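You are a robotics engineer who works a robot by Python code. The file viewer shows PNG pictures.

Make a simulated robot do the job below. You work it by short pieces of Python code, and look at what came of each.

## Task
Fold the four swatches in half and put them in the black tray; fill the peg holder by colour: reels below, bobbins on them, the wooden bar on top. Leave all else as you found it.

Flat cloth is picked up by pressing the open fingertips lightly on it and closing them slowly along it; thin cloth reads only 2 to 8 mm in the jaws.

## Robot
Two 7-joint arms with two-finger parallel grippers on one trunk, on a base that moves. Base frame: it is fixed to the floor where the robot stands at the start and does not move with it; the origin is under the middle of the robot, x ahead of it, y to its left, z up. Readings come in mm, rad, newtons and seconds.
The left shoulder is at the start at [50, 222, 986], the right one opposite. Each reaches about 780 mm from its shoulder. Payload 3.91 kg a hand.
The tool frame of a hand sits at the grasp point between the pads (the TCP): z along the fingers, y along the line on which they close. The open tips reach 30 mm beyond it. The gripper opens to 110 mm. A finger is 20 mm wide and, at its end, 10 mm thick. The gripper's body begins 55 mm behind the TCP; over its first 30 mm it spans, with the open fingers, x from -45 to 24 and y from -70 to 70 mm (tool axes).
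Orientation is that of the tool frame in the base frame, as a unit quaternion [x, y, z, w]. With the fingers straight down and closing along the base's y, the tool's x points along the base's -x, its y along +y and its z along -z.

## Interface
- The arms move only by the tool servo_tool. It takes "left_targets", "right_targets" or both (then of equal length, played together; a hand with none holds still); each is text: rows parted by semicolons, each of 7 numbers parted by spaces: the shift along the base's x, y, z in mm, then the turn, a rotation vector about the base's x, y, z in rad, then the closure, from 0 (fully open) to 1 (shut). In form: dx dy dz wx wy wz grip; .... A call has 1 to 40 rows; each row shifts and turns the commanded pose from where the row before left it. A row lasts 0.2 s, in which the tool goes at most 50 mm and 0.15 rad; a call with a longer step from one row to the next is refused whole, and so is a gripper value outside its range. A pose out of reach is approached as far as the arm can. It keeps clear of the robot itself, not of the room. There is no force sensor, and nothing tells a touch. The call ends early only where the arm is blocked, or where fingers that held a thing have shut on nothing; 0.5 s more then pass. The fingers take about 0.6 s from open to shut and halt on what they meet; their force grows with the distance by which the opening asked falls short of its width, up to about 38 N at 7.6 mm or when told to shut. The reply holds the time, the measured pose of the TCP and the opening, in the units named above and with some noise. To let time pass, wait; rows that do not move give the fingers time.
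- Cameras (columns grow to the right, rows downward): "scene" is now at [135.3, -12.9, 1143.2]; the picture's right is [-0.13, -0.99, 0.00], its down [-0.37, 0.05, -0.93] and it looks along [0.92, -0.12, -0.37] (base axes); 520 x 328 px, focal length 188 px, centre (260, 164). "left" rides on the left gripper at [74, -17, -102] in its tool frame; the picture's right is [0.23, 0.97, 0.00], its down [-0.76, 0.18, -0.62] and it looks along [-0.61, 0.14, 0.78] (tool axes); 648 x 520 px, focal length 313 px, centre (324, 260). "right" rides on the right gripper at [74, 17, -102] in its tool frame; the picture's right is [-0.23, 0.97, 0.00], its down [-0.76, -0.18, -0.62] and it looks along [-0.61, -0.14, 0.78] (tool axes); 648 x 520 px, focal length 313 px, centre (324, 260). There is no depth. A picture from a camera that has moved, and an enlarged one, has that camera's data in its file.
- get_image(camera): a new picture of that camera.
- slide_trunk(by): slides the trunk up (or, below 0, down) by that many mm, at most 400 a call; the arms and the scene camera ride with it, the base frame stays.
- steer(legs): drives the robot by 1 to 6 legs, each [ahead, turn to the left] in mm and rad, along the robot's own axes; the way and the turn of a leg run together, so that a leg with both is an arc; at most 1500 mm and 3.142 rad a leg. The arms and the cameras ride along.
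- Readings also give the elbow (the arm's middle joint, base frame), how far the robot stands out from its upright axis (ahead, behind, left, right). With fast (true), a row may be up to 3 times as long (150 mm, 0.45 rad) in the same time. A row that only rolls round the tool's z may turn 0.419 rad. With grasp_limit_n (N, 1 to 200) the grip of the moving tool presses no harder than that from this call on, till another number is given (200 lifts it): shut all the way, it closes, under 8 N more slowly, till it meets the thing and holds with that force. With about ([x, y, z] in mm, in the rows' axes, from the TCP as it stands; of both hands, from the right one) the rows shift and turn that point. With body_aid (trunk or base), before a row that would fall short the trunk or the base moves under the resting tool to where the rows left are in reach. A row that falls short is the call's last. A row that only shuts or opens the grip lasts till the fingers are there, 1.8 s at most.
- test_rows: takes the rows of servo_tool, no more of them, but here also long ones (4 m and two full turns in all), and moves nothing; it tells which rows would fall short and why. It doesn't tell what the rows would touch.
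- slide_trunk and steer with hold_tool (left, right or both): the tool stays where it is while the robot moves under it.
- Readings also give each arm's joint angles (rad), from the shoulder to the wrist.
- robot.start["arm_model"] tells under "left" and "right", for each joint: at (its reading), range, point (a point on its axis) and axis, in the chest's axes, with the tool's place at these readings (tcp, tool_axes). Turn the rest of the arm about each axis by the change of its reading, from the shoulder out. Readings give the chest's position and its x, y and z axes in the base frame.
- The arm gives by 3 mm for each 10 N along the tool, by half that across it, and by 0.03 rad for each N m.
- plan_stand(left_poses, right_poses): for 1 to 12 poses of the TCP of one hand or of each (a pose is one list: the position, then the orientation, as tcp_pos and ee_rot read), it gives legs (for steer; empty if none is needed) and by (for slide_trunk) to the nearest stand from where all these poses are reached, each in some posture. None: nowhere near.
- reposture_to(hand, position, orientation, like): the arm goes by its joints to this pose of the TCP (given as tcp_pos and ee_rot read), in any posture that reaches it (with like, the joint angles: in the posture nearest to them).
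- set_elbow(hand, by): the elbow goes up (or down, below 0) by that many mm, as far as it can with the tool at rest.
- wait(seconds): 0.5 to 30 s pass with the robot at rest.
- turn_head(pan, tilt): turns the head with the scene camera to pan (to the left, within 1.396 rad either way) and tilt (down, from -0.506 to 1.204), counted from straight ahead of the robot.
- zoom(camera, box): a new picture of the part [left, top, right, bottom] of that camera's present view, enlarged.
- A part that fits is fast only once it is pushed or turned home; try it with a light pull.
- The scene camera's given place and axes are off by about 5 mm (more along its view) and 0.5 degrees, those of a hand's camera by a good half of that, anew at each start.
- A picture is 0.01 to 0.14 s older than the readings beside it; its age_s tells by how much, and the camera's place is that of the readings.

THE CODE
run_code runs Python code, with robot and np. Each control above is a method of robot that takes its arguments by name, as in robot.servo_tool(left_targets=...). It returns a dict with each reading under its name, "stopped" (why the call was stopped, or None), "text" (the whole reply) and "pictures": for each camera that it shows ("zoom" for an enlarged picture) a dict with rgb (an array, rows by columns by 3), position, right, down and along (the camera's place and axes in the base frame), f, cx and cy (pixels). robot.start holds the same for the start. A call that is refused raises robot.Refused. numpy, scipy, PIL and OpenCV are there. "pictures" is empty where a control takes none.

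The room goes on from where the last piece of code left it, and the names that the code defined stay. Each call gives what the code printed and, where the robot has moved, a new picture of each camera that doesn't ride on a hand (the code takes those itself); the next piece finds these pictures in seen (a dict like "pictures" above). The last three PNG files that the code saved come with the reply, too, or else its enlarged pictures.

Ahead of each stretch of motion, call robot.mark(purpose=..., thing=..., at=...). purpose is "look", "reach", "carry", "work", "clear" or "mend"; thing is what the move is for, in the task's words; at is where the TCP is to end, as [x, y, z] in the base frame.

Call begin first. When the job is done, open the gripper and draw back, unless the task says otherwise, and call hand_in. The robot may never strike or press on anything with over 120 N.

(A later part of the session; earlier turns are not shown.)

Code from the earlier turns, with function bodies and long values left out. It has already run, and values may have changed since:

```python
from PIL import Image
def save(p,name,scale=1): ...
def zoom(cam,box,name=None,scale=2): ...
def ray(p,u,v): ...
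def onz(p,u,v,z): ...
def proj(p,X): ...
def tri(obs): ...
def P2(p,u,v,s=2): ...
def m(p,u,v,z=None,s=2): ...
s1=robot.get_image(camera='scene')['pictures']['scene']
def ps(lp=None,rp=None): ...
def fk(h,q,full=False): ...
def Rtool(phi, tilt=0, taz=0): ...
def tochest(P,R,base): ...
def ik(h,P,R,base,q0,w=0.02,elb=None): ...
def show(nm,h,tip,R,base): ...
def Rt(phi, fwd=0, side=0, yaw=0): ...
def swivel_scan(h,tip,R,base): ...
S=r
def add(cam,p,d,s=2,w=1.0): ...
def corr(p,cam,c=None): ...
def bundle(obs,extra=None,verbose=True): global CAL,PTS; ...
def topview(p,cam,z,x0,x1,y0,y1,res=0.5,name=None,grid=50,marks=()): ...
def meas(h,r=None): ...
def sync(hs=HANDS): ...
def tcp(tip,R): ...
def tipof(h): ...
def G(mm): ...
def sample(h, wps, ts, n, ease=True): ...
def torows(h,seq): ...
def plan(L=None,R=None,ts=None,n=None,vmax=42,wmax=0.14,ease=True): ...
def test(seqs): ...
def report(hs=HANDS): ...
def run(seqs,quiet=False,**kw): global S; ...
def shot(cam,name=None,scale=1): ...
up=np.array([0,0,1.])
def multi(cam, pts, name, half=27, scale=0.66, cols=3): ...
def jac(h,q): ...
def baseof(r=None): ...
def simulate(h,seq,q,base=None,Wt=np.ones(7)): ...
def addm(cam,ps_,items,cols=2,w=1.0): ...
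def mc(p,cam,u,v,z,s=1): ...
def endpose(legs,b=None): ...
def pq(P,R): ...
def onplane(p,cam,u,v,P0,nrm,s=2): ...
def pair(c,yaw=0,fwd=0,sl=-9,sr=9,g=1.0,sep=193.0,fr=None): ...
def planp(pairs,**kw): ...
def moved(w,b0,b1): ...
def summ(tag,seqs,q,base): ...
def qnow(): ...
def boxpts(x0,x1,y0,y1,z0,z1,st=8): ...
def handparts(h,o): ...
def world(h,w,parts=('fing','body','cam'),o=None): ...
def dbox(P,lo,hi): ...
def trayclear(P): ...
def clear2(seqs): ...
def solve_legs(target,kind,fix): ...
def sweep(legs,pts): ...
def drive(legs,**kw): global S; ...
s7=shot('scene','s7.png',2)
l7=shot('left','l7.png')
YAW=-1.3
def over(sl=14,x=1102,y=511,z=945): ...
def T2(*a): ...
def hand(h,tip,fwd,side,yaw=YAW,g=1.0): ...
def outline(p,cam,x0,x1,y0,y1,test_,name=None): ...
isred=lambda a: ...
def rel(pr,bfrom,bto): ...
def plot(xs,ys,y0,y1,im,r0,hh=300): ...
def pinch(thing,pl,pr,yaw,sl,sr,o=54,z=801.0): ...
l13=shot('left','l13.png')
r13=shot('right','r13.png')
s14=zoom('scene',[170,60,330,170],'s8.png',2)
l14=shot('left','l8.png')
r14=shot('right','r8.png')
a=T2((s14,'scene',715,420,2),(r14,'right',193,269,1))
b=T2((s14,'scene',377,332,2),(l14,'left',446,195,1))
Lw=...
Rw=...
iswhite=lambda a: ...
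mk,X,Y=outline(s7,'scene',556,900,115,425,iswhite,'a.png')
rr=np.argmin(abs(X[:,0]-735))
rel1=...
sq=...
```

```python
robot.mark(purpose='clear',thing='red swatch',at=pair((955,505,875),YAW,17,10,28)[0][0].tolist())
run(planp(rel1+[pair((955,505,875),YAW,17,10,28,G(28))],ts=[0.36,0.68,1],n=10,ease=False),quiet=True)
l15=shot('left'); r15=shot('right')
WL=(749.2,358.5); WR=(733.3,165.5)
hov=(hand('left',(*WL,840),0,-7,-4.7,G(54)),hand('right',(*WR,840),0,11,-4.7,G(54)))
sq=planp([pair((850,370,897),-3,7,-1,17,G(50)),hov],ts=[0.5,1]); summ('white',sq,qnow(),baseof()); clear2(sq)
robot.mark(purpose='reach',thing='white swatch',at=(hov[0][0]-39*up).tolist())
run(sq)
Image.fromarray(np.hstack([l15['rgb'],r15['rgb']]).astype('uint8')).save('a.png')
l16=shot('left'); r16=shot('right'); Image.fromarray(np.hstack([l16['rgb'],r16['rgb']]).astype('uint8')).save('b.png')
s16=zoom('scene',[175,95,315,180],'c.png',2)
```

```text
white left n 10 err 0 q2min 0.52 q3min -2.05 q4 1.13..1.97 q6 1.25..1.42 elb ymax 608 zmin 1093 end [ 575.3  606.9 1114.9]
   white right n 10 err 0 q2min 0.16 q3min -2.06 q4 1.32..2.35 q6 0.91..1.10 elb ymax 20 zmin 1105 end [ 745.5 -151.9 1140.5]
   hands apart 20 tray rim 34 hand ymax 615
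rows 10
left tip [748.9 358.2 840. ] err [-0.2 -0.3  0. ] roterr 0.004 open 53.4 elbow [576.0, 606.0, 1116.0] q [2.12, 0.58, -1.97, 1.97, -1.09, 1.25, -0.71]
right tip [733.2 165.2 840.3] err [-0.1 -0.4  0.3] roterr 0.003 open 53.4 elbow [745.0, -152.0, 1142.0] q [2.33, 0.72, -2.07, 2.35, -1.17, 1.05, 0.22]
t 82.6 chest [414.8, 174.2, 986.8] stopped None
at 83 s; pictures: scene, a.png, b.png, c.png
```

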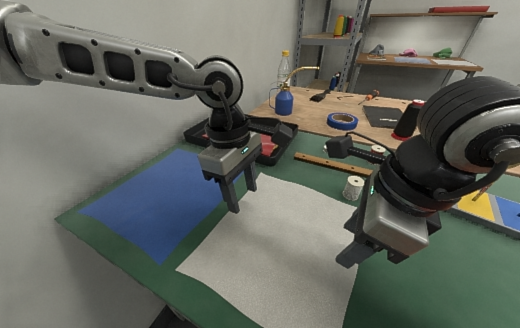

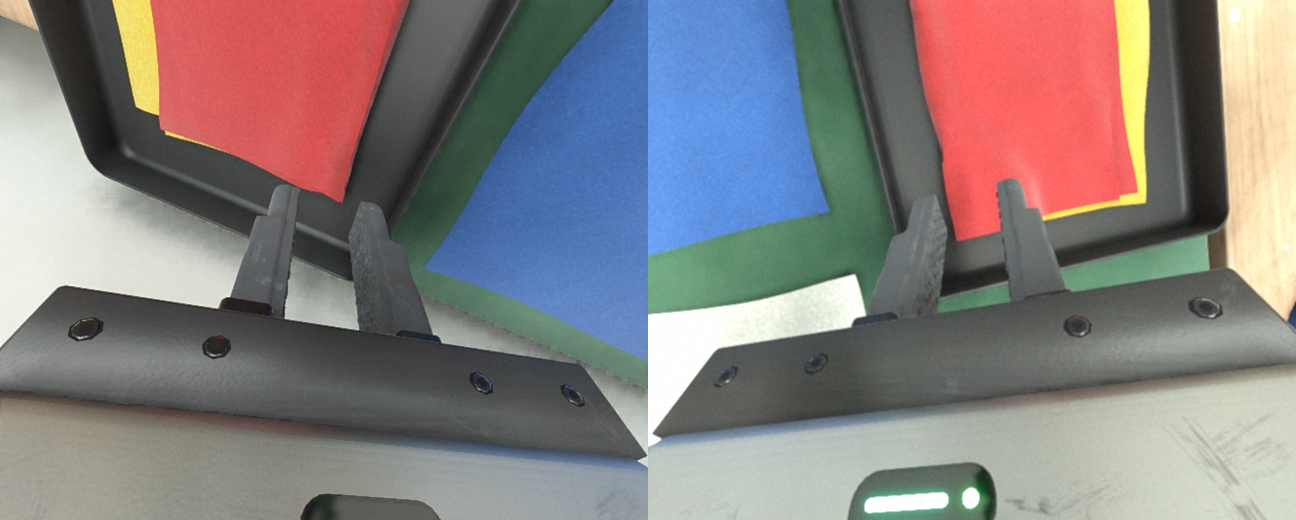

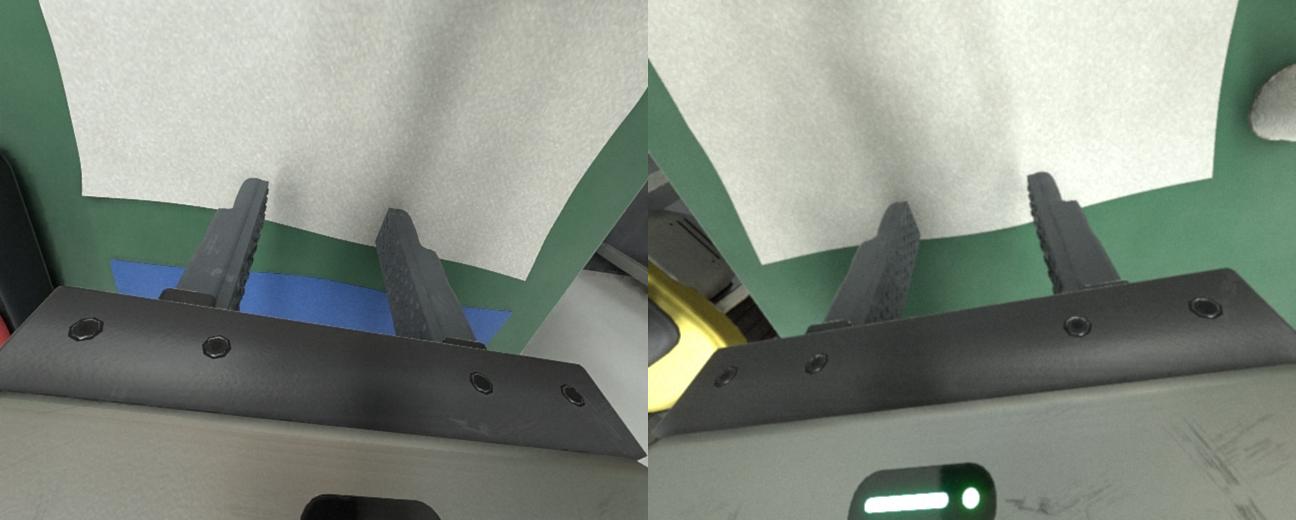

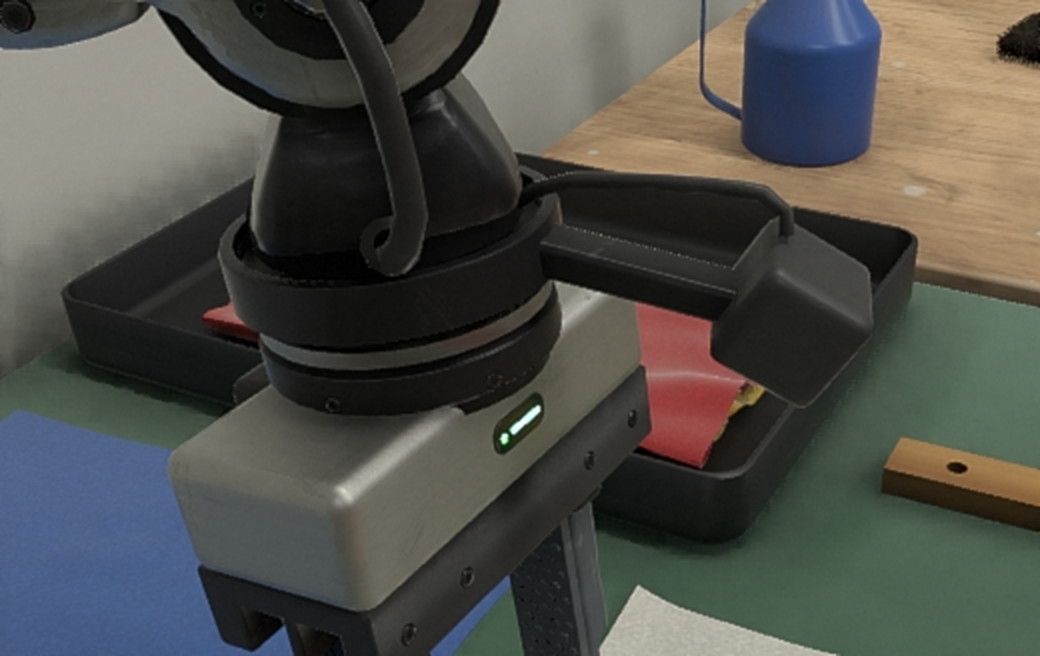

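```python
c=[mc(l16,'left',82,196,803),mc(l16,'left',526,281,803),mc(r16,'right',762-648,265,803),mc(r16,'right',1213-648,178,803)]
print(c,(c[0]+c[1])/2,(c[2]+c[3])/2)
print('blue',mc(l16,'left',111,260,803),mc(l16,'left',513,311,803))
if abs((c[0]+c[1])[0]/2+10.5-WL[0])<3 and abs((c[2]+c[3])[0]/2+11.5-WR[0])<3:
    ok=pinch('white swatch',WL,WR,-4.7,-7,11)
    l17=shot('left'); r17=shot('right'); Image.fromarray(np.hstack([l17['rgb'],r17['rgb']]).astype('uint8')).save('b.png')
```

```text
[array([883.8, 383.5, 803. ]), array([598.6, 406.2, 803. ]), array([580.2, 155.6, 803. ]), array([862.2, 130.7, 803. ])] [741.2 394.9 803. ] [721.2 143.1 803. ]
blue [876.4 425.5 803. ] [594.8 433.5 803. ]
rows 7
left tip [749.4 358.4 802.6] err [ 0.2 -0.1  1.6] roterr 0.005 open 53.4 elbow [586.0, 605.0, 1105.0] q [2.07, 0.57, -2.04, 1.99, -1.16, 1.16, -0.69]
right tip [733.4 165.7 803. ] err [0.1 0.1 2. ] roterr 0.003 open 53.4 elbow [758.0, -140.0, 1134.0] q [2.26, 0.68, -2.15, 2.38, -1.32, 0.95, 0.29]
t 84.3 chest [414.3, 174.3, 987.8] stopped None
rows 10
left tip [749.2 357.9 802.7] err [-0.2 -0.5  1.7] roterr 0.006 open 8.2 elbow [585.0, 606.0, 1104.0] q [2.07, 0.57, -2.03, 2.0, -1.17, 1.16, -0.68]
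right tip [733.2 165.9 803.1] err [-0.2  0.4  2.1] roterr 0.009 open 8.7 elbow [758.0, -139.0, 1134.0] q [2.26, 0.68, -2.15, 2.38, -1.32, 0.96, 0.29]
t 93.1 chest [414.5, 174.1, 987.5] stopped None
at 93 s; pictures: scene, b.png
```

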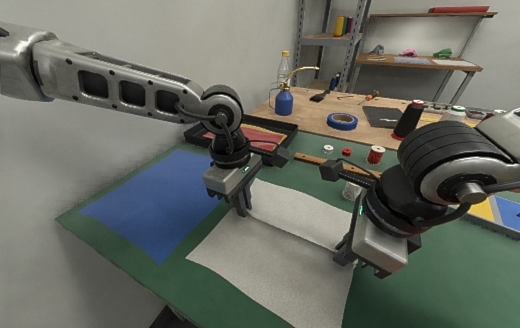

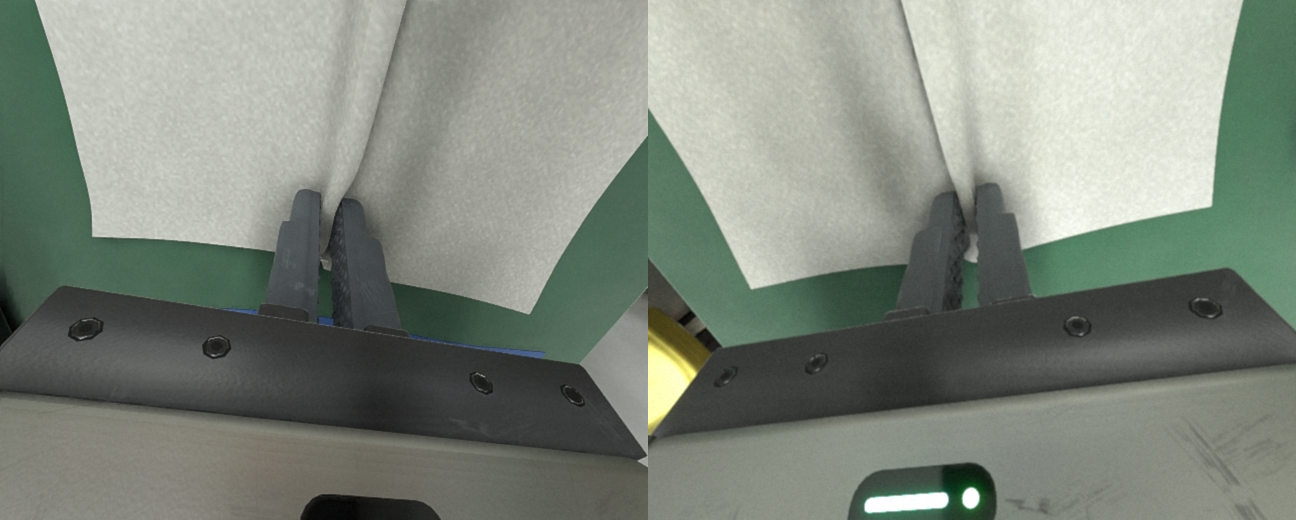

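```python
print('left far/near',mc(l17,'left',93,236,803),mc(l17,'left',530,315,803),'right far/near',mc(r17,'right',1212-648,206,803),mc(r17,'right',751-648,289,803))
cW=(np.array(WL)+WR)/2
sq=planp([pair((*cW,925),-4.7,0,-7,11,sep=193.6),pair((775,290,995),-4,8,-4,14,sep=193)],ts=[0.62,1],n=11)
print(test(sq)); summ('lift',sq,qnow(),baseof())
robot.mark(purpose='work',thing='white swatch',at=sq['left'][-1][0].tolist())
run(sq)
s18=shot('scene','a.png',2)
if min(S['left_opening'],S['right_opening'])>1.5 and not S['stopped']:
    sq=planp([pair((900,430,1003),-3,22,5,24,sep=192),pair((1010,503,998),-1.5,35,10,30,sep=191.5),pair((1109,512,958),YAW,51,14,33,sep=191)],ts=[0.4,0.7,1],n=18)
    t=test(sq); print(t); o=simulate('left',sq['left'],qnow()['left']); ym=max(x[1][1] for x in o); print(ym); clear2(sq)
    if ym<615 and 'every' in t:
        robot.mark(purpose='carry',thing='white swatch',at=[975,602,858])
        run(sq)
        s14=zoom('scene',[170,60,330,170],'s8.png',2); l14=shot('left'); r14=shot('right'); Image.fromarray(np.hstack([l14['rgb'],r14['rgb']]).astype('uint8')).save('b.png')
```

```text
left far/near [858.7 386.1 803. ] [620.7 405.6 803. ] right far/near [840.6 134.1 803. ] [601.3 154.8 803. ]
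every row is in reach
   lift left n 11 err 0 q2min 0.58 q3min -2.02 q4 1.70..1.99 q6 1.18..1.53 elb ymax 605 zmin 1108 end [ 540.6  594.6 1167.2]
   lift right n 11 err 0 q2min 0.65 q3min -2.13 q4 2.01..2.37 q6 0.98..1.34 elb ymax -143 zmin 1136 end [ 709.6 -144.3 1188.5]
rows 11
left tip [781.7 386.6 995.1] err [-0.   0.3  0.1] roterr 0.003 open 6.8 elbow [540.0, 594.0, 1168.0] q [2.36, 0.58, -1.84, 1.7, -0.95, 1.53, -0.86]
right tip [768.7 194.  995.4] err [0.6 0.2 0.4] roterr 0.004 open 8.2 elbow [710.0, -144.0, 1188.0] q [2.54, 0.65, -1.86, 2.0, -0.9, 1.34, 0.03]
t 95.7 chest [414.9, 174.3, 987.1] stopped None
every row is in reach
606.4173917431366
   hands apart 21 tray rim 103 hand ymax 633
rows 18
left tip [1110.3  607.3  957.6] err [-0.8 -0.1 -0.3] roterr 0.003 open 2.5 elbow [658.0, 536.0, 1060.0] q [1.85, 0.26, -1.91, 0.56, -1.51, 0.79, -1.38]
right tip [1106.8  417.   957.9] err [-0.1  0.5 -0.2] roterr 0.005 open 2.1 elbow [791.0, 67.0, 1083.0] q [1.93, 0.01, -2.03, 0.84, -1.54, 0.57, -0.52]
t 100.3 chest [414.8, 174.2, 986.9] stopped None
at 101 s; pictures: scene, a.png, s8.png, b.png
```

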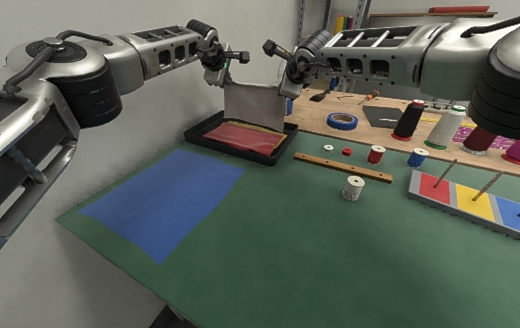

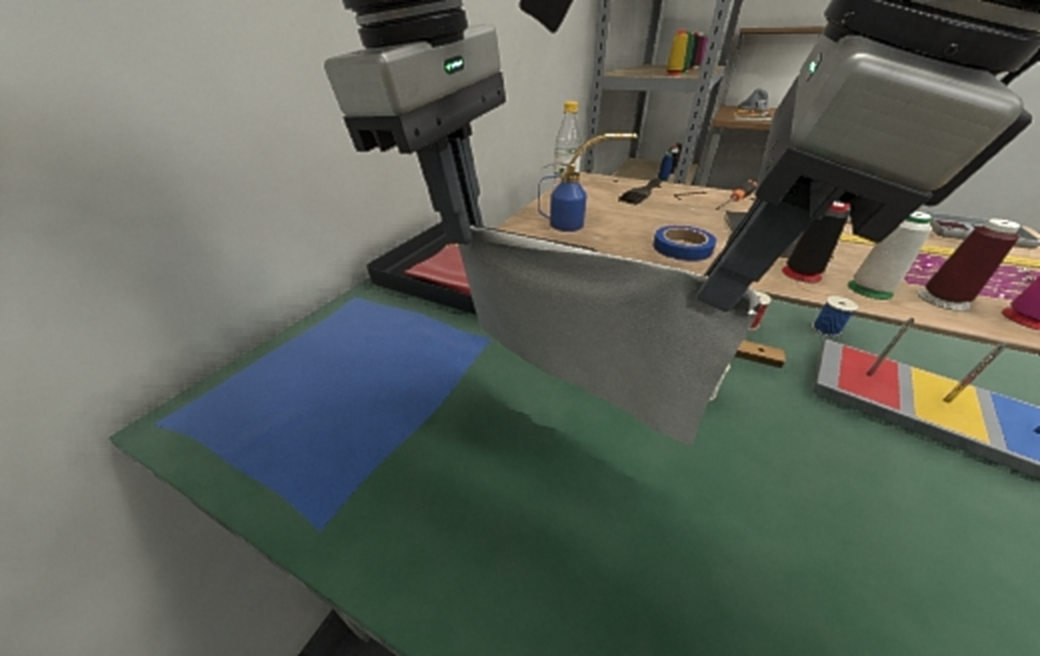

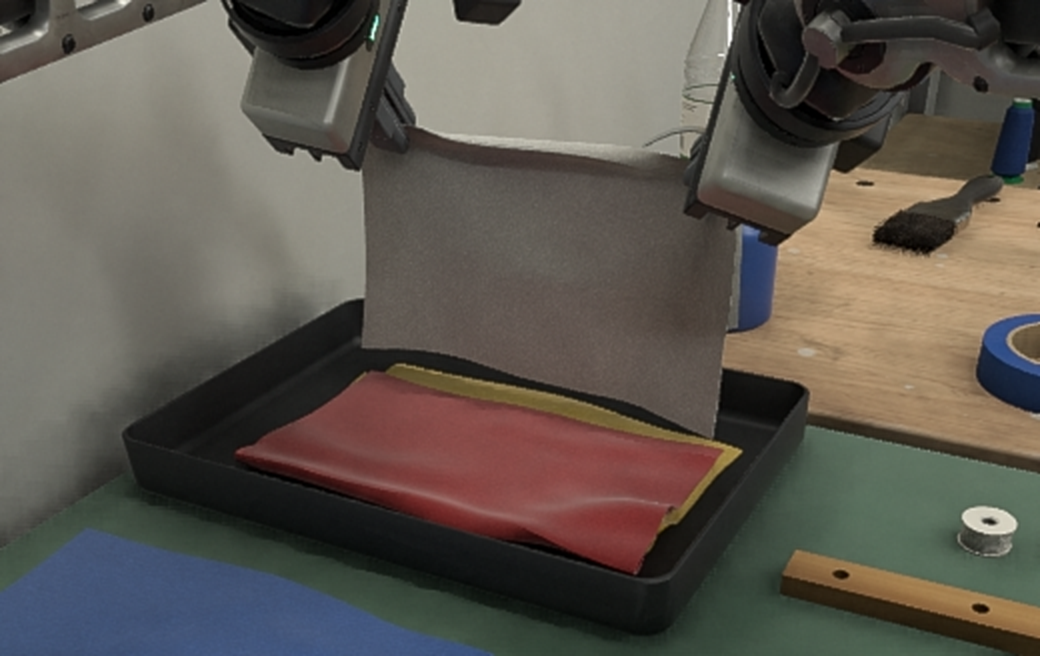

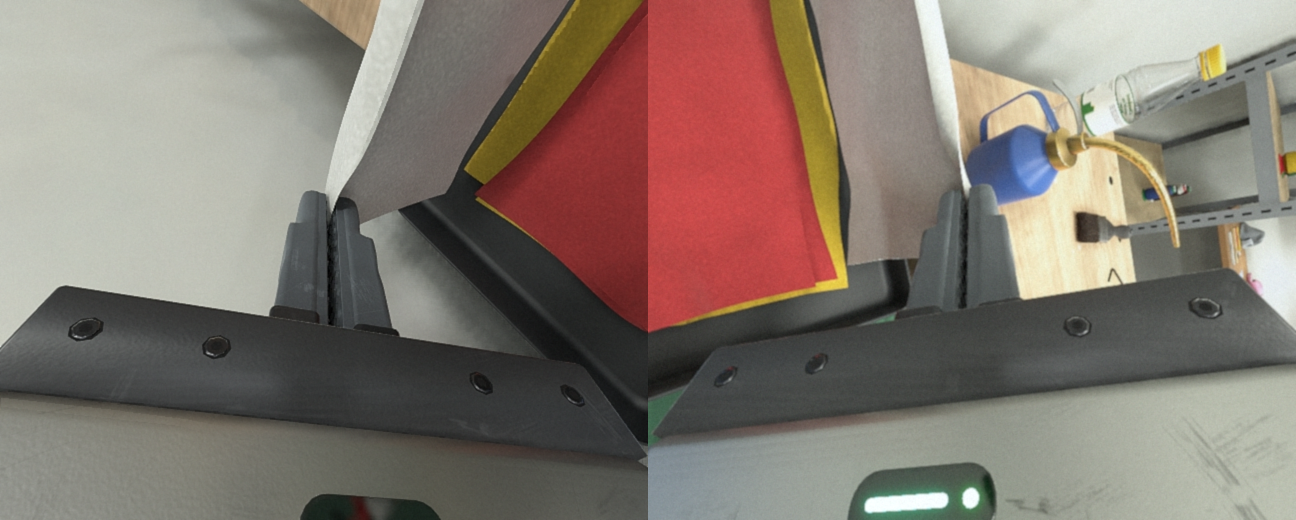

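```python
a=T2((s14,'scene',713,439,2),(r14,'right',849-648,265,1)); b=T2((s14,'scene',362,348,2),(l14,'left',445,194,1))
print('near right',a,'near left',b,'far right',[onplane(s14,'scene',738,328,[xx,388,0],np.array([1.,0,0])) for xx in (1100,1115,1130)])
a=zoom('scene',[265,85,305,140],'a.png',2); b=zoom('right',[180,120,380,290],'b.png',1.5); c=zoom('left',[290,80,490,250],'c.png',1.5)
```

```text
near right (array([1104.3,  399.5,  809.6]), [1.2, 1.2]) near left (array([1119.6,  655.2,  814.1]), [3.1, 3.1]) far right [array([1100. ,  389.8,  881.9]), array([1115. ,  394.3,  875.5]), array([1130. ,  398.8,  869.1])]
at 102 s; pictures: a.png, b.png, c.png
```

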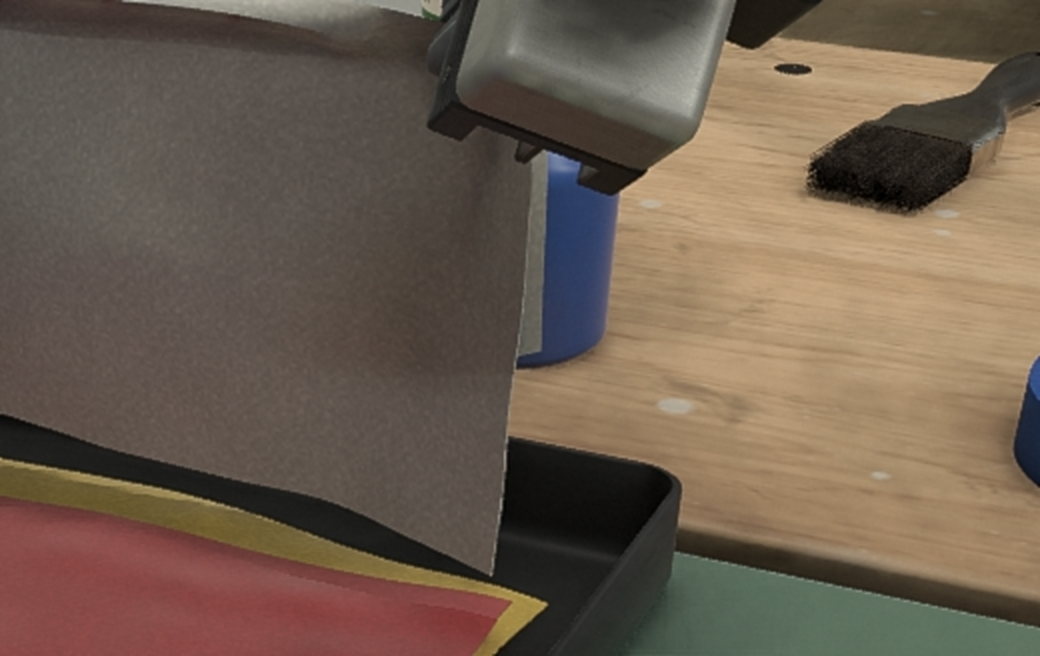

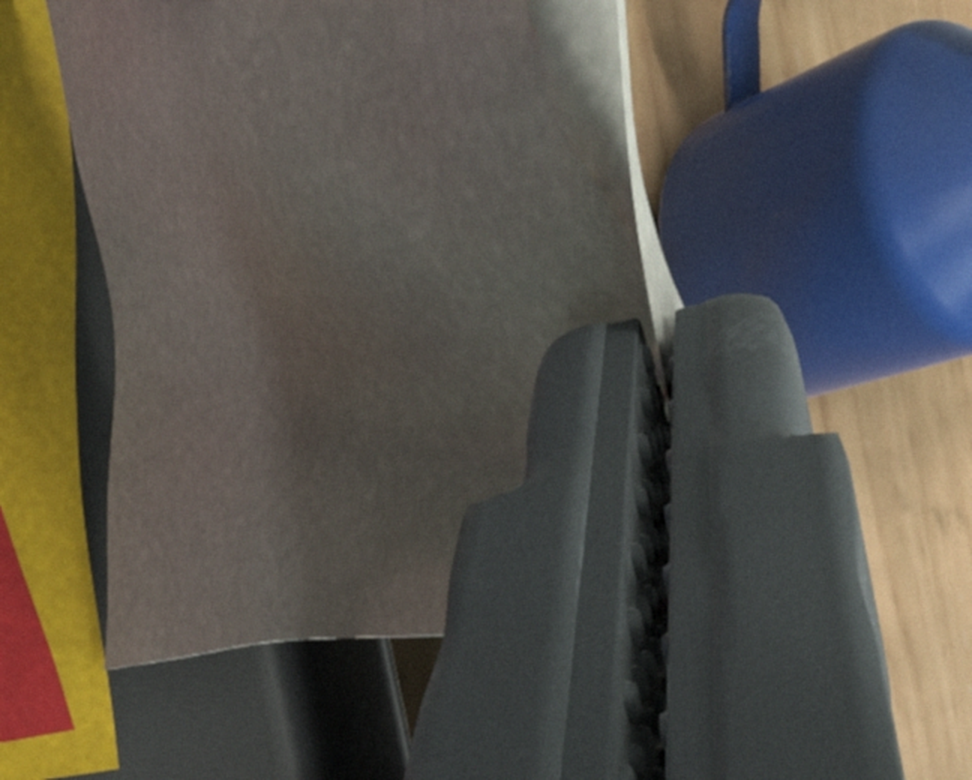

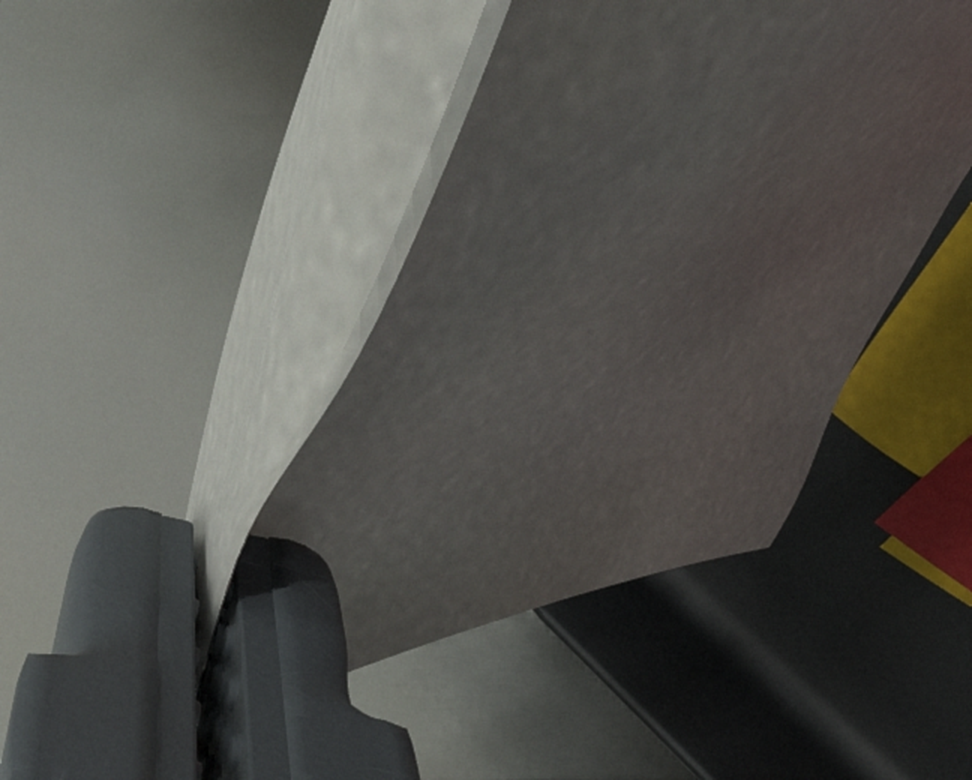

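```python
Lw=[hand('left',(1089,607.5,947),48,14),hand('left',(1084,607.5,926),47,14),hand('left',(1093,607.5,903),49,14)]
Rw=[hand('right',(1083,416.5,947),47,33),hand('right',(1076,416.5,926),45,33),hand('right',(1084,416.5,903),47,33)]
sq=plan(L=Lw,R=Rw,ts=[0.35,0.67,1],n=9); clear2(sq)
run(sq)
s9=zoom('scene',[190,75,320,165],'s9.png',2); l9=shot('left','l9.png'); r9=shot('right','r9.png')
```

```text
hands apart 35 tray rim 55 hand ymax 632
rows 9
left tip [1092.5  607.4  902.9] err [-0.4 -0.   0. ] roterr 0.005 open 2.5 elbow [642.0, 563.0, 1056.0] q [1.85, 0.36, -2.04, 0.8, -1.58, 0.71, -1.18]
right tip [1084.2  417.3  902.7] err [ 0.2  0.8 -0.4] roterr 0.004 open 2.1 elbow [796.0, 58.0, 1075.0] q [1.91, 0.04, -2.09, 0.98, -1.63, 0.53, -0.32]
t 104.0 chest [414.8, 174.2, 986.1] stopped None
at 104 s; pictures: scene, s9.png, l9.png, r9.png
```

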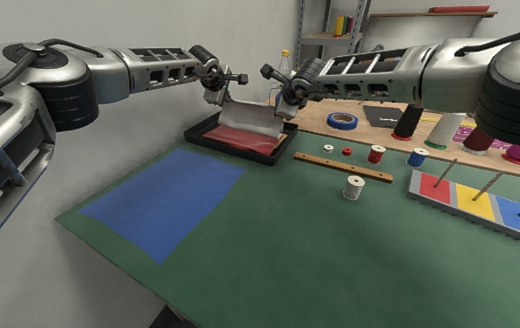

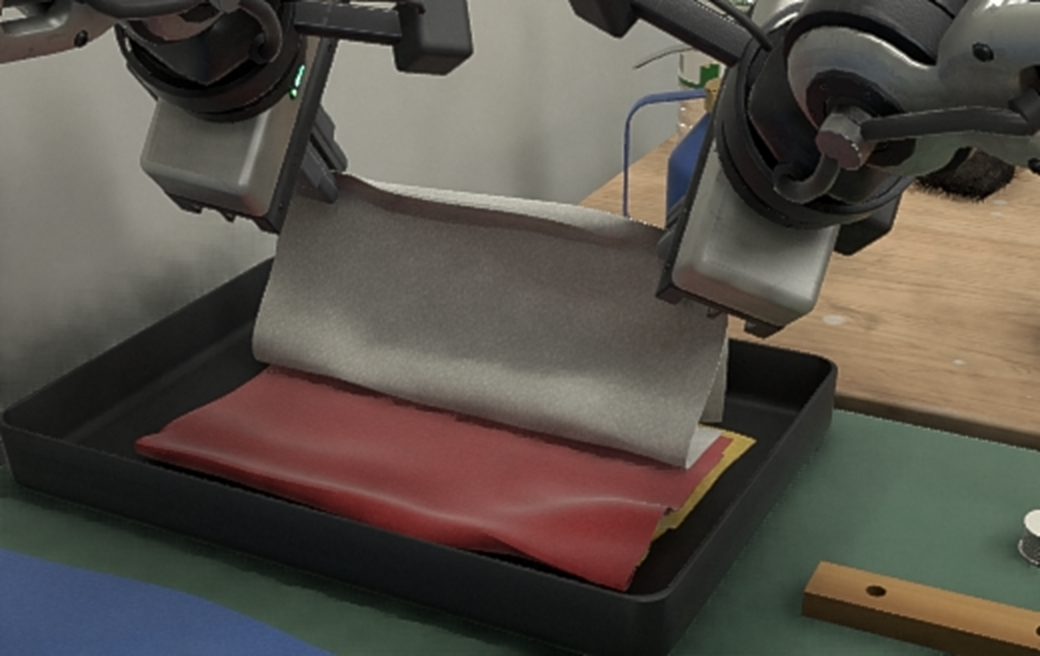

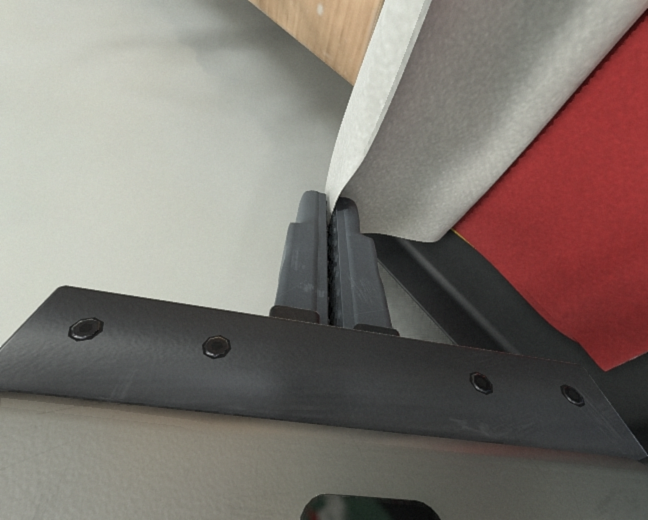

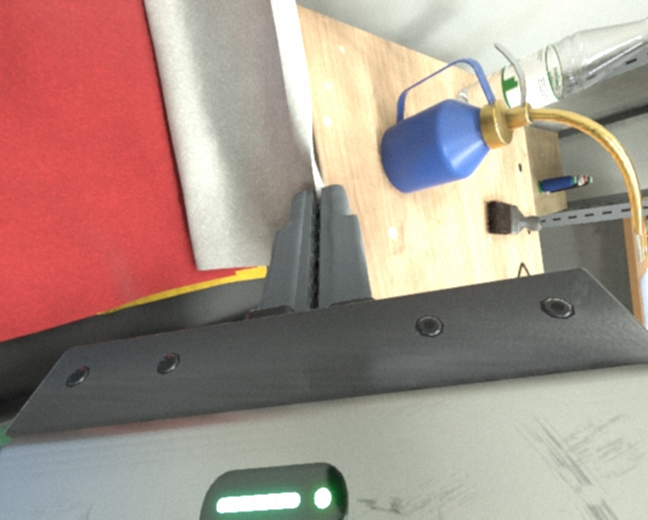

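```python
print('near corner',mc(s9,'scene',721,433,811,2),'far corner',[onplane(s9,'scene',722,421,[0,yy,0],np.array([0,1.,0])) for yy in (390,394,398)],'heel',T2((s9,'scene',686,467,2),(r9,'right',197,270,1)),T2((s9,'scene',255,355,2),(l9,'left',435,242,1)))
```

```text
near corner [1094.6  396.6  811. ] far corner [array([1073.4,  390. ,  828.9]), array([1086.3,  394. ,  821.9]), array([1099.1,  398. ,  815. ])] heel (array([1049.7,  398.1,  815.1]), [0.2, 0.2]) (array([1065.7,  646.1,  816.6]), [1.5, 1.5])
at 104 s; pictures: none, as the robot has not moved
```

```python
Lw=[hand('left',(1092,607.5,897),48,14),hand('left',(1073,607.5,888),45,14),hand('left',(1042,607.5,868),38,13),hand('left',(1005,607.5,837),31,12)]
Rw=[hand('right',(1083,416.5,897),46,33),hand('right',(1063,416.5,888),42,33),hand('right',(1031,416.5,868),35,31),hand('right',(993,416.5,837),26,30)]
sq=plan(L=Lw,R=Rw,ts=[0.12,0.32,0.62,1],n=12); clear2(sq)
run(sq)
s9=zoom('scene',[180,95,310,175],'s9.png',2); l9=shot('left','l9.png'); r9=shot('right','r9.png')
```

```text
hands apart 29 tray rim 29 hand ymax 635
rows 12
left tip [1004.2  607.5  836.7] err [-0.8 -0.  -0.4] roterr 0.003 open 2.5 elbow [609.0, 602.0, 1062.0] q [1.9, 0.53, -2.09, 1.12, -1.54, 0.93, -1.18]
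right tip [992.6 416.8 836.5] err [-0.3  0.2 -0.5] roterr 0.006 open 2.1 elbow [800.0, 48.0, 1072.0] q [1.89, 0.08, -2.04, 1.18, -1.42, 0.69, -0.24]
t 107.1 chest [414.8, 174.2, 986.0] stopped None
at 107 s; pictures: scene, s9.png, l9.png, r9.png
```

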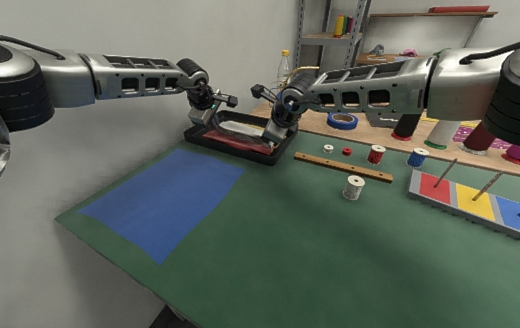

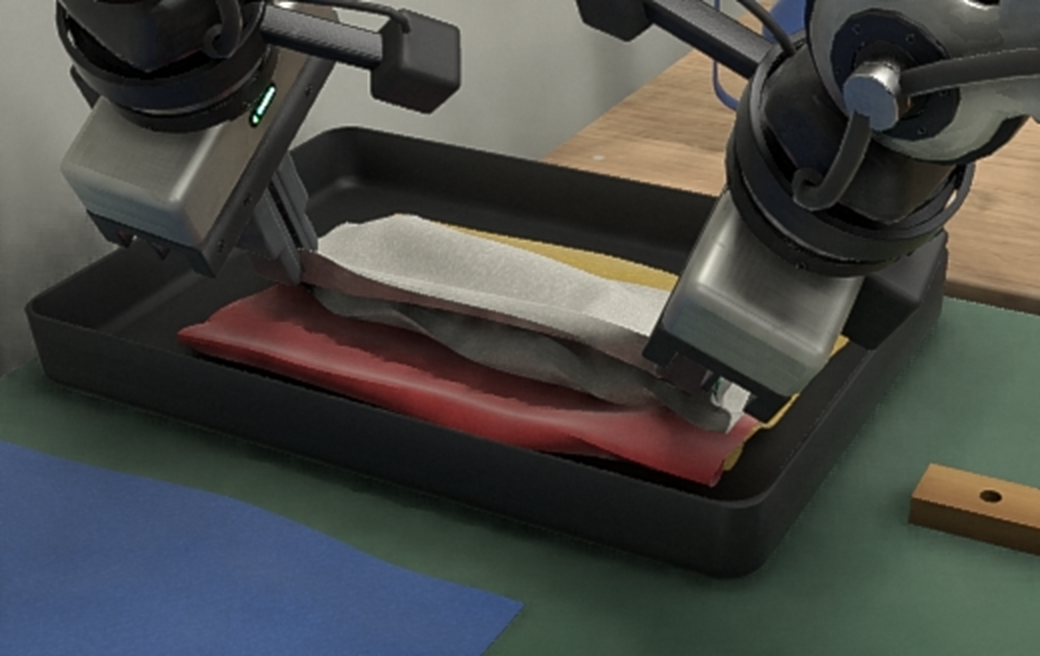

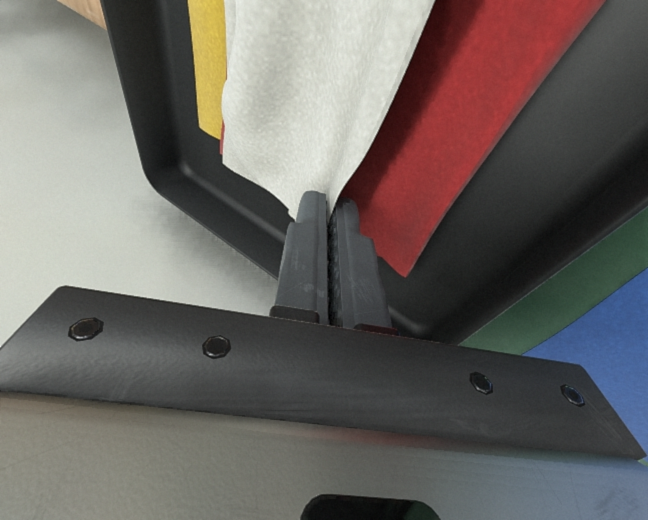

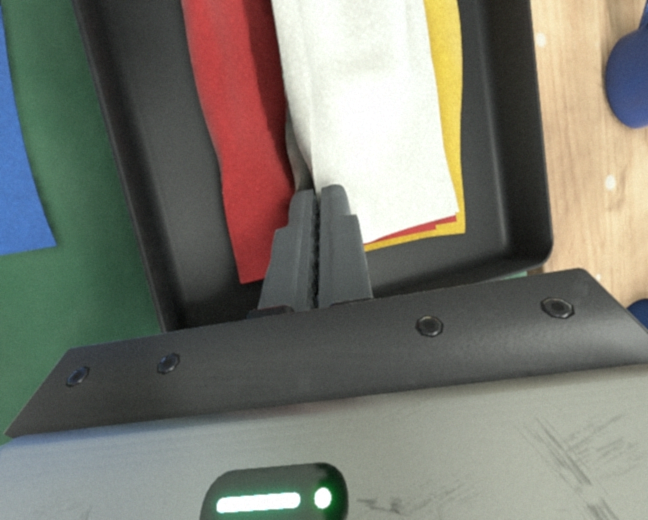

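```python
print('top R',mc(r9,'right',459,213,813),'top L',mc(l9,'left',223,162,813))
a=zoom('scene',[205,110,290,160],'a.png',2); b=zoom('right',[260,100,480,280],'b.png',1.5); c=zoom('left',[170,40,410,240],'c.png',1.5)
```

```text
top R [1093.4  395.3  813. ] top L [1095.3  640.3  813. ]
at 107 s; pictures: a.png, b.png, c.png
```

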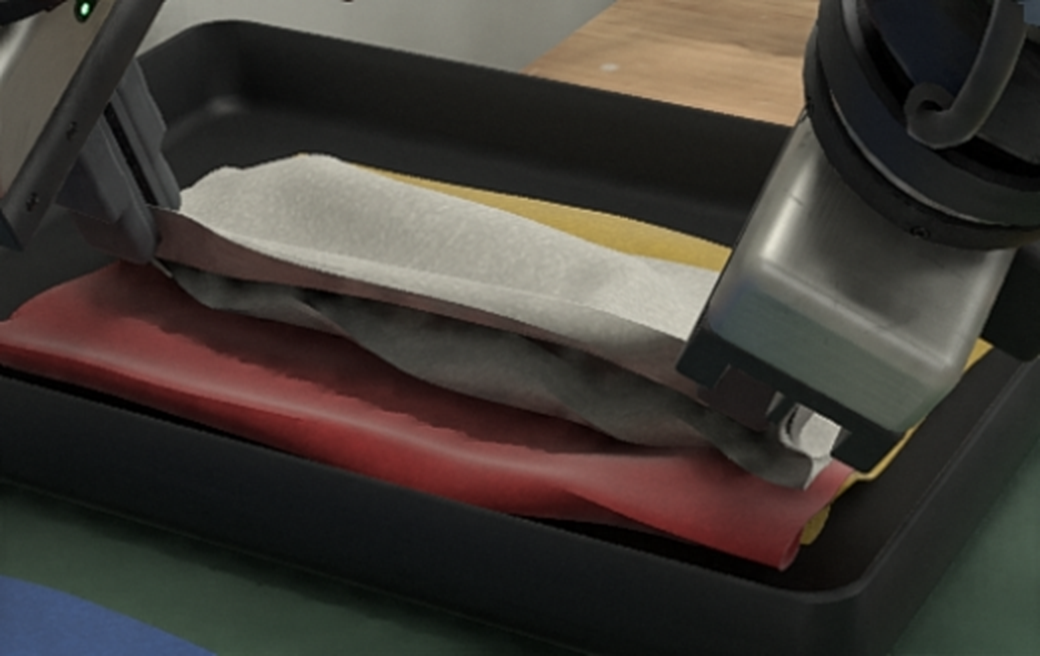

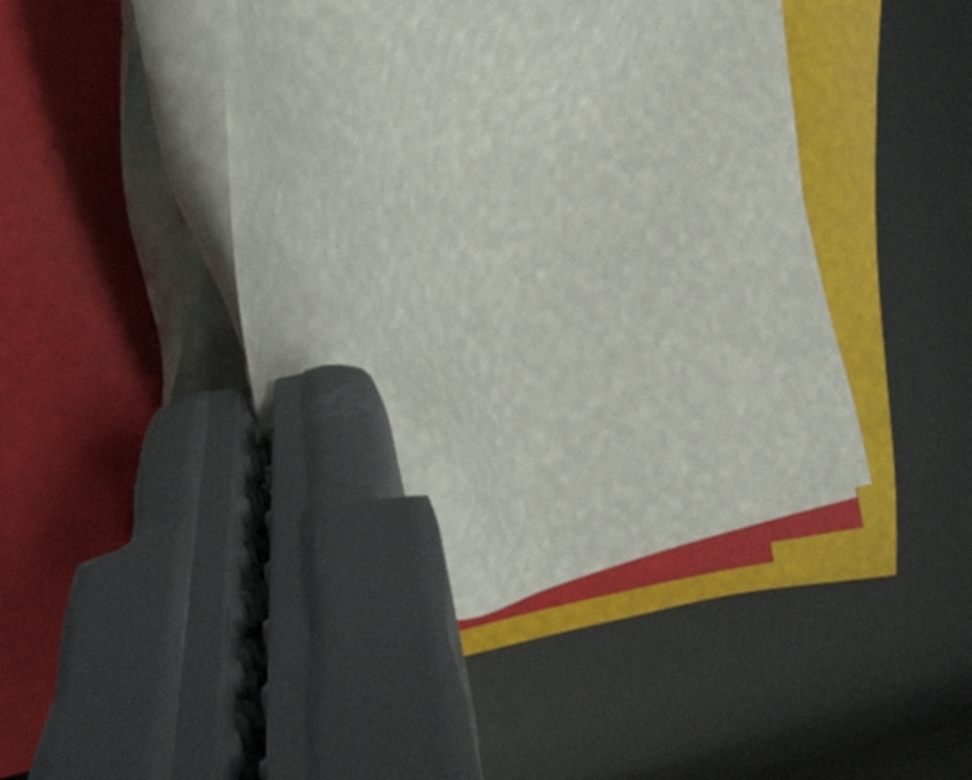

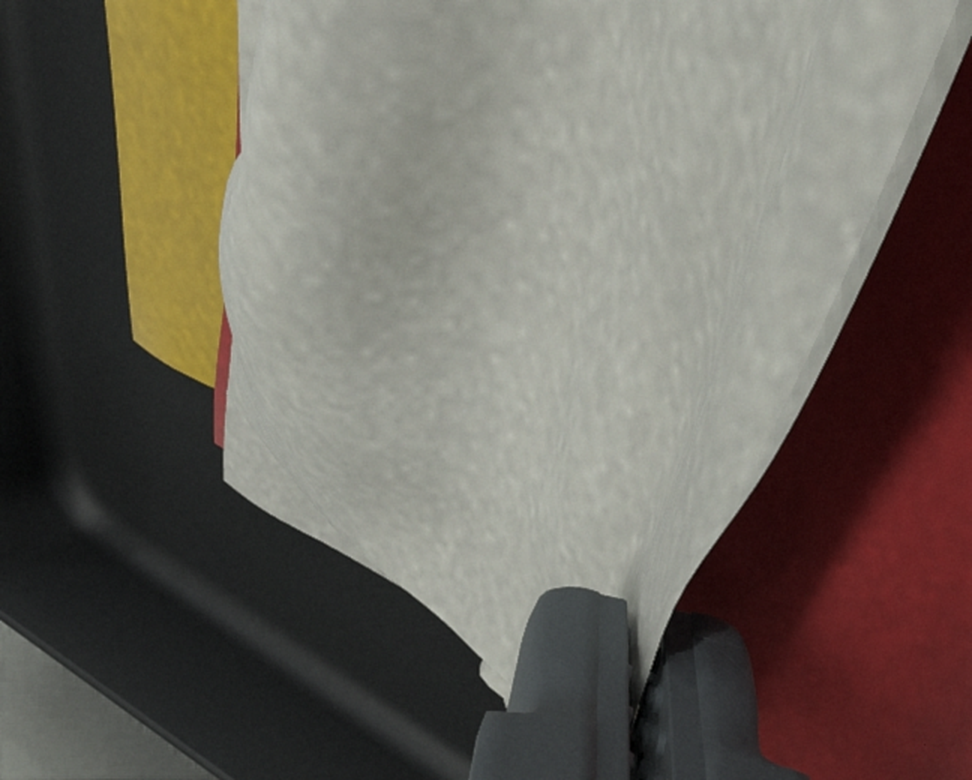

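```python
wl=hand('left',(983,607.5,840),28,12); wr=hand('right',(977,416.5,840),24,30)
robot.mark(purpose='work',thing='white swatch',at=wl[0].tolist())
run(plan(L=[wl],R=[wr],n=5))
a=zoom('scene',[200,110,290,165],'a.png',2); b=zoom('right',[230,70,490,280],'b.png',1.5); c=zoom('left',[150,20,420,240],'c.png',1.5)
```

```text
rows 5
left tip [982.4 607.7 839.7] err [-0.6  0.2 -0.3] roterr 0.001 open 2.5 elbow [598.0, 610.0, 1070.0] q [1.94, 0.57, -2.09, 1.19, -1.52, 0.99, -1.18]
right tip [976.9 417.2 841. ] err [0.  0.7 1. ] roterr 0.003 open 2.1 elbow [799.0, 45.0, 1078.0] q [1.92, 0.09, -2.03, 1.23, -1.4, 0.71, -0.21]
t 108.6 chest [414.8, 174.3, 986.0] stopped None
at 109 s; pictures: scene, a.png, b.png, c.png
```

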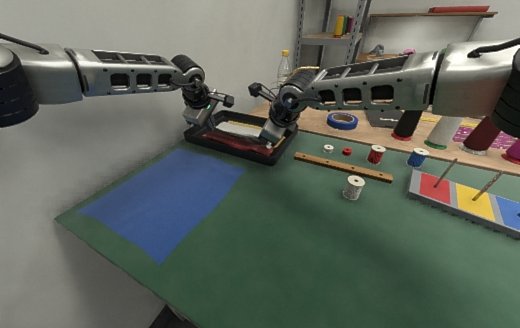

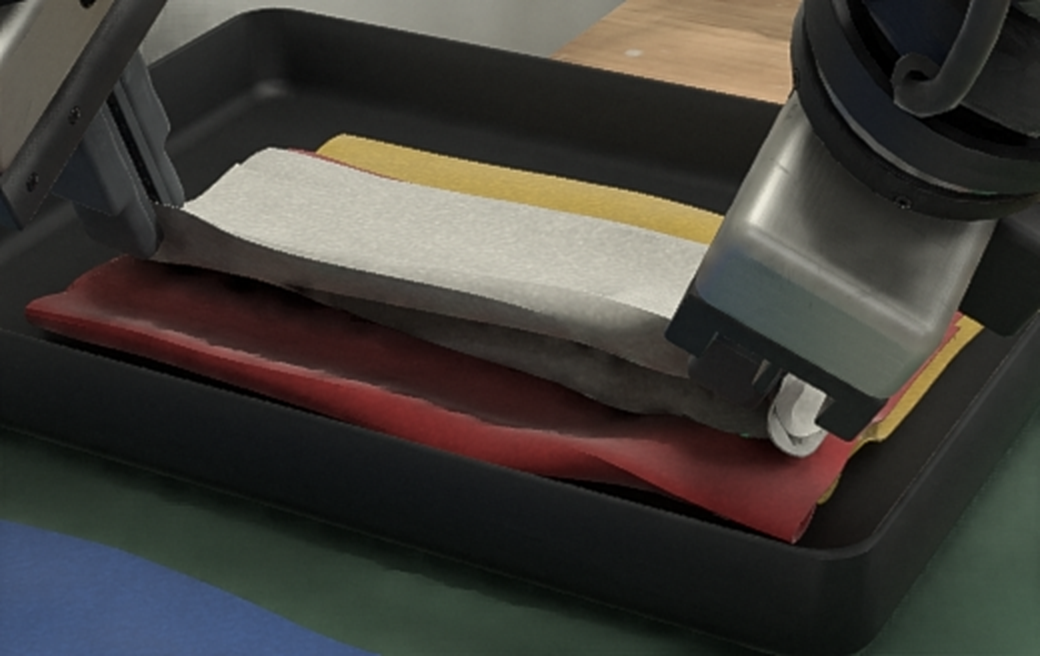

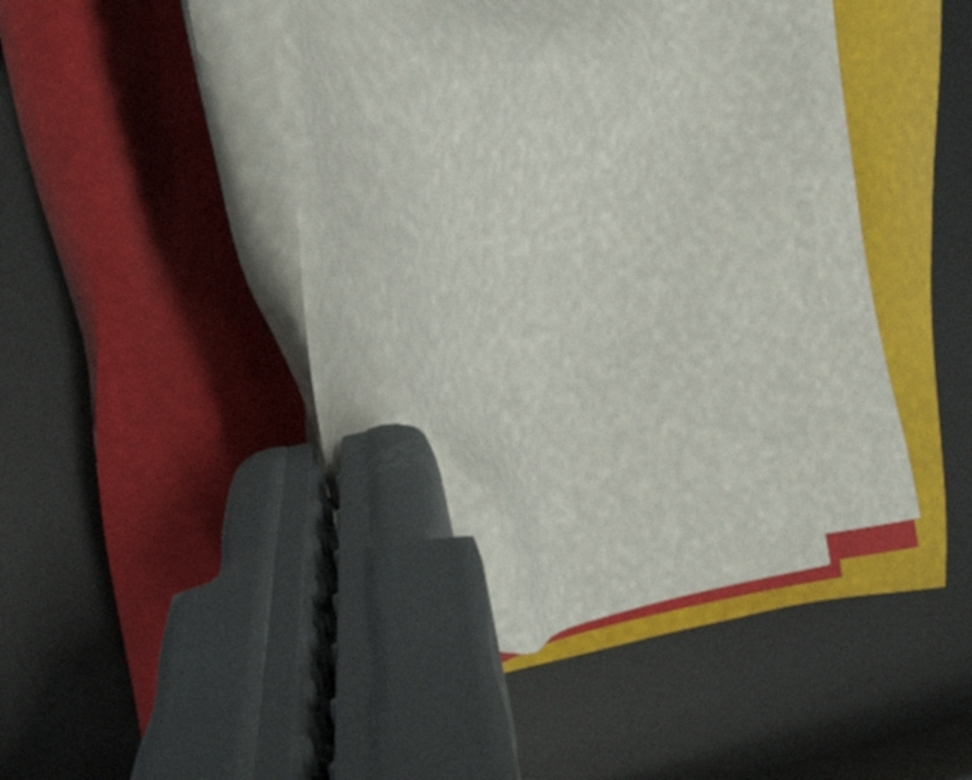

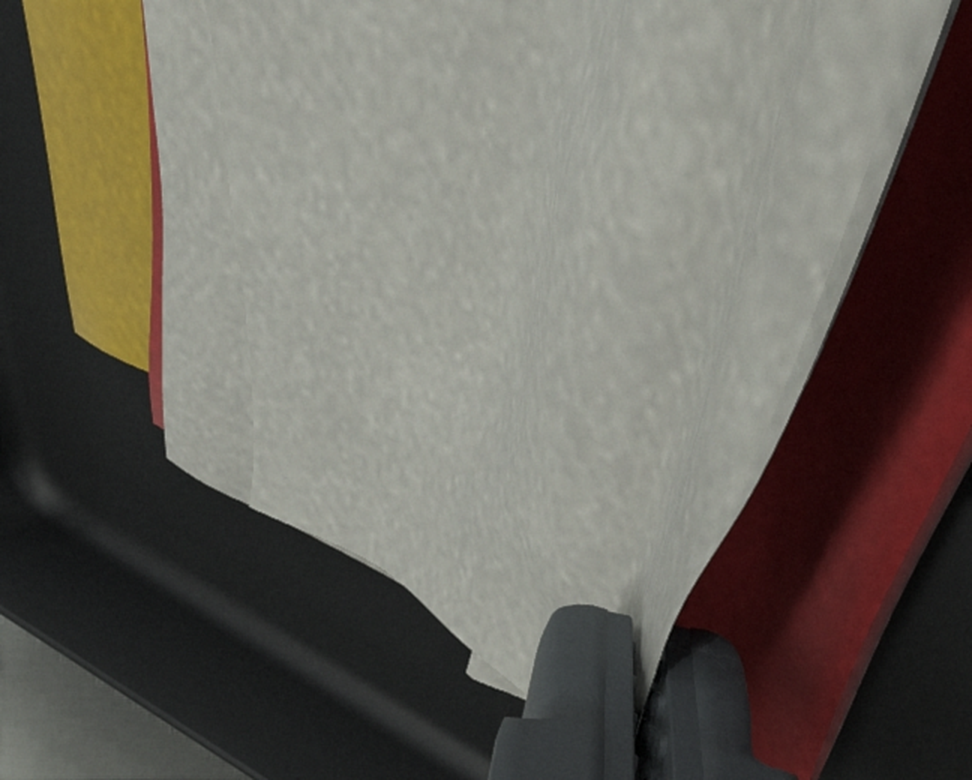

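```python
rel2=[(hand('left',(983,607.5,841),26,12,g=G(26)),hand('right',(977,416.5,841),22,30,g=G(26))),(hand('left',(962,607.5,848),20,12,g=G(26)),hand('right',(958,416.5,848),16,30,g=G(26)))]
sq=planp(rel2+[pair((945,512,890),YAW,14,10,28,G(34))],ts=[0.36,0.68,1],n=10,ease=False); clear2(sq); summ('rel',sq,qnow(),baseof())
robot.mark(purpose='clear',thing='white swatch',at=sq['left'][-1][0].tolist())
run(sq)
l15=shot('left'); r15=shot('right'); Image.fromarray(np.hstack([l15['rgb'],r15['rgb']]).astype('uint8')).save('b.png')
a=zoom('scene',[180,100,310,175],'c.png',2)
isblue=lambda a:(a[...,2]>a[...,1]+18)&(a[...,2]>a[...,0]+30)
sB=zoom('scene',[60,130,270,280])
mk,X,Y=outline(sB,'scene',556,900,405,725,isblue,'a.png')
topview(l7,'left',803,556,900,405,725,name='d.png')
Image.fromarray(np.hstack([np.asarray(Image.open(n)) for n in ('a.png','d.png')])).save('a.png')
for y in (660,650,640,470,460,450):
    c=np.argmin(abs(Y[0]-y)); xs=X[mk[:,c],c]; print(y,xs.min(),xs.max(),(xs.min()+xs.max())/2)
rr=np.argmin(abs(X[:,0]-747)); print(Y[rr,mk[rr]].min(),Y[rr,mk[rr]].max())
```

```text
hands apart 25 tray rim 12 hand ymax 639
   rel left n 10 err 0 q2min 0.50 q3min -2.09 q4 1.00..1.17 q6 1.01..1.35 elb ymax 607 zmin 1069 end [ 606.1  591.9 1090.9]
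   rel right n 10 err 0 q2min 0.09 q3min -2.02 q4 1.17..1.22 q6 0.72..0.95 elb ymax 44 zmin 1072 end [ 792.9   43.3 1095.4]
rows 10
left tip [946.6 608.  890. ] err [-0.6 -0.4  0. ] roterr 0.002 open 33.4 elbow [605.0, 591.0, 1094.0] q [2.01, 0.5, -2.07, 1.0, -1.3, 1.34, -1.42]
right tip [942.6 415.9 890.1] err [-0.2  0.4  0.1] roterr 0.003 open 34.0 elbow [793.0, 43.0, 1094.0] q [1.96, 0.09, -1.88, 1.17, -1.2, 0.95, -0.3]
t 111.1 chest [414.8, 174.2, 986.1] stopped None
660 602.5 879.0 740.75
650 604.0 879.0 741.5
640 605.0 879.0 742.0
470 598.0 874.5 736.25
460 596.5 875.0 735.75
450 595.0 875.5 735.25
423.0 675.5
at 111 s; pictures: scene, c.png, d.png, a.png
```

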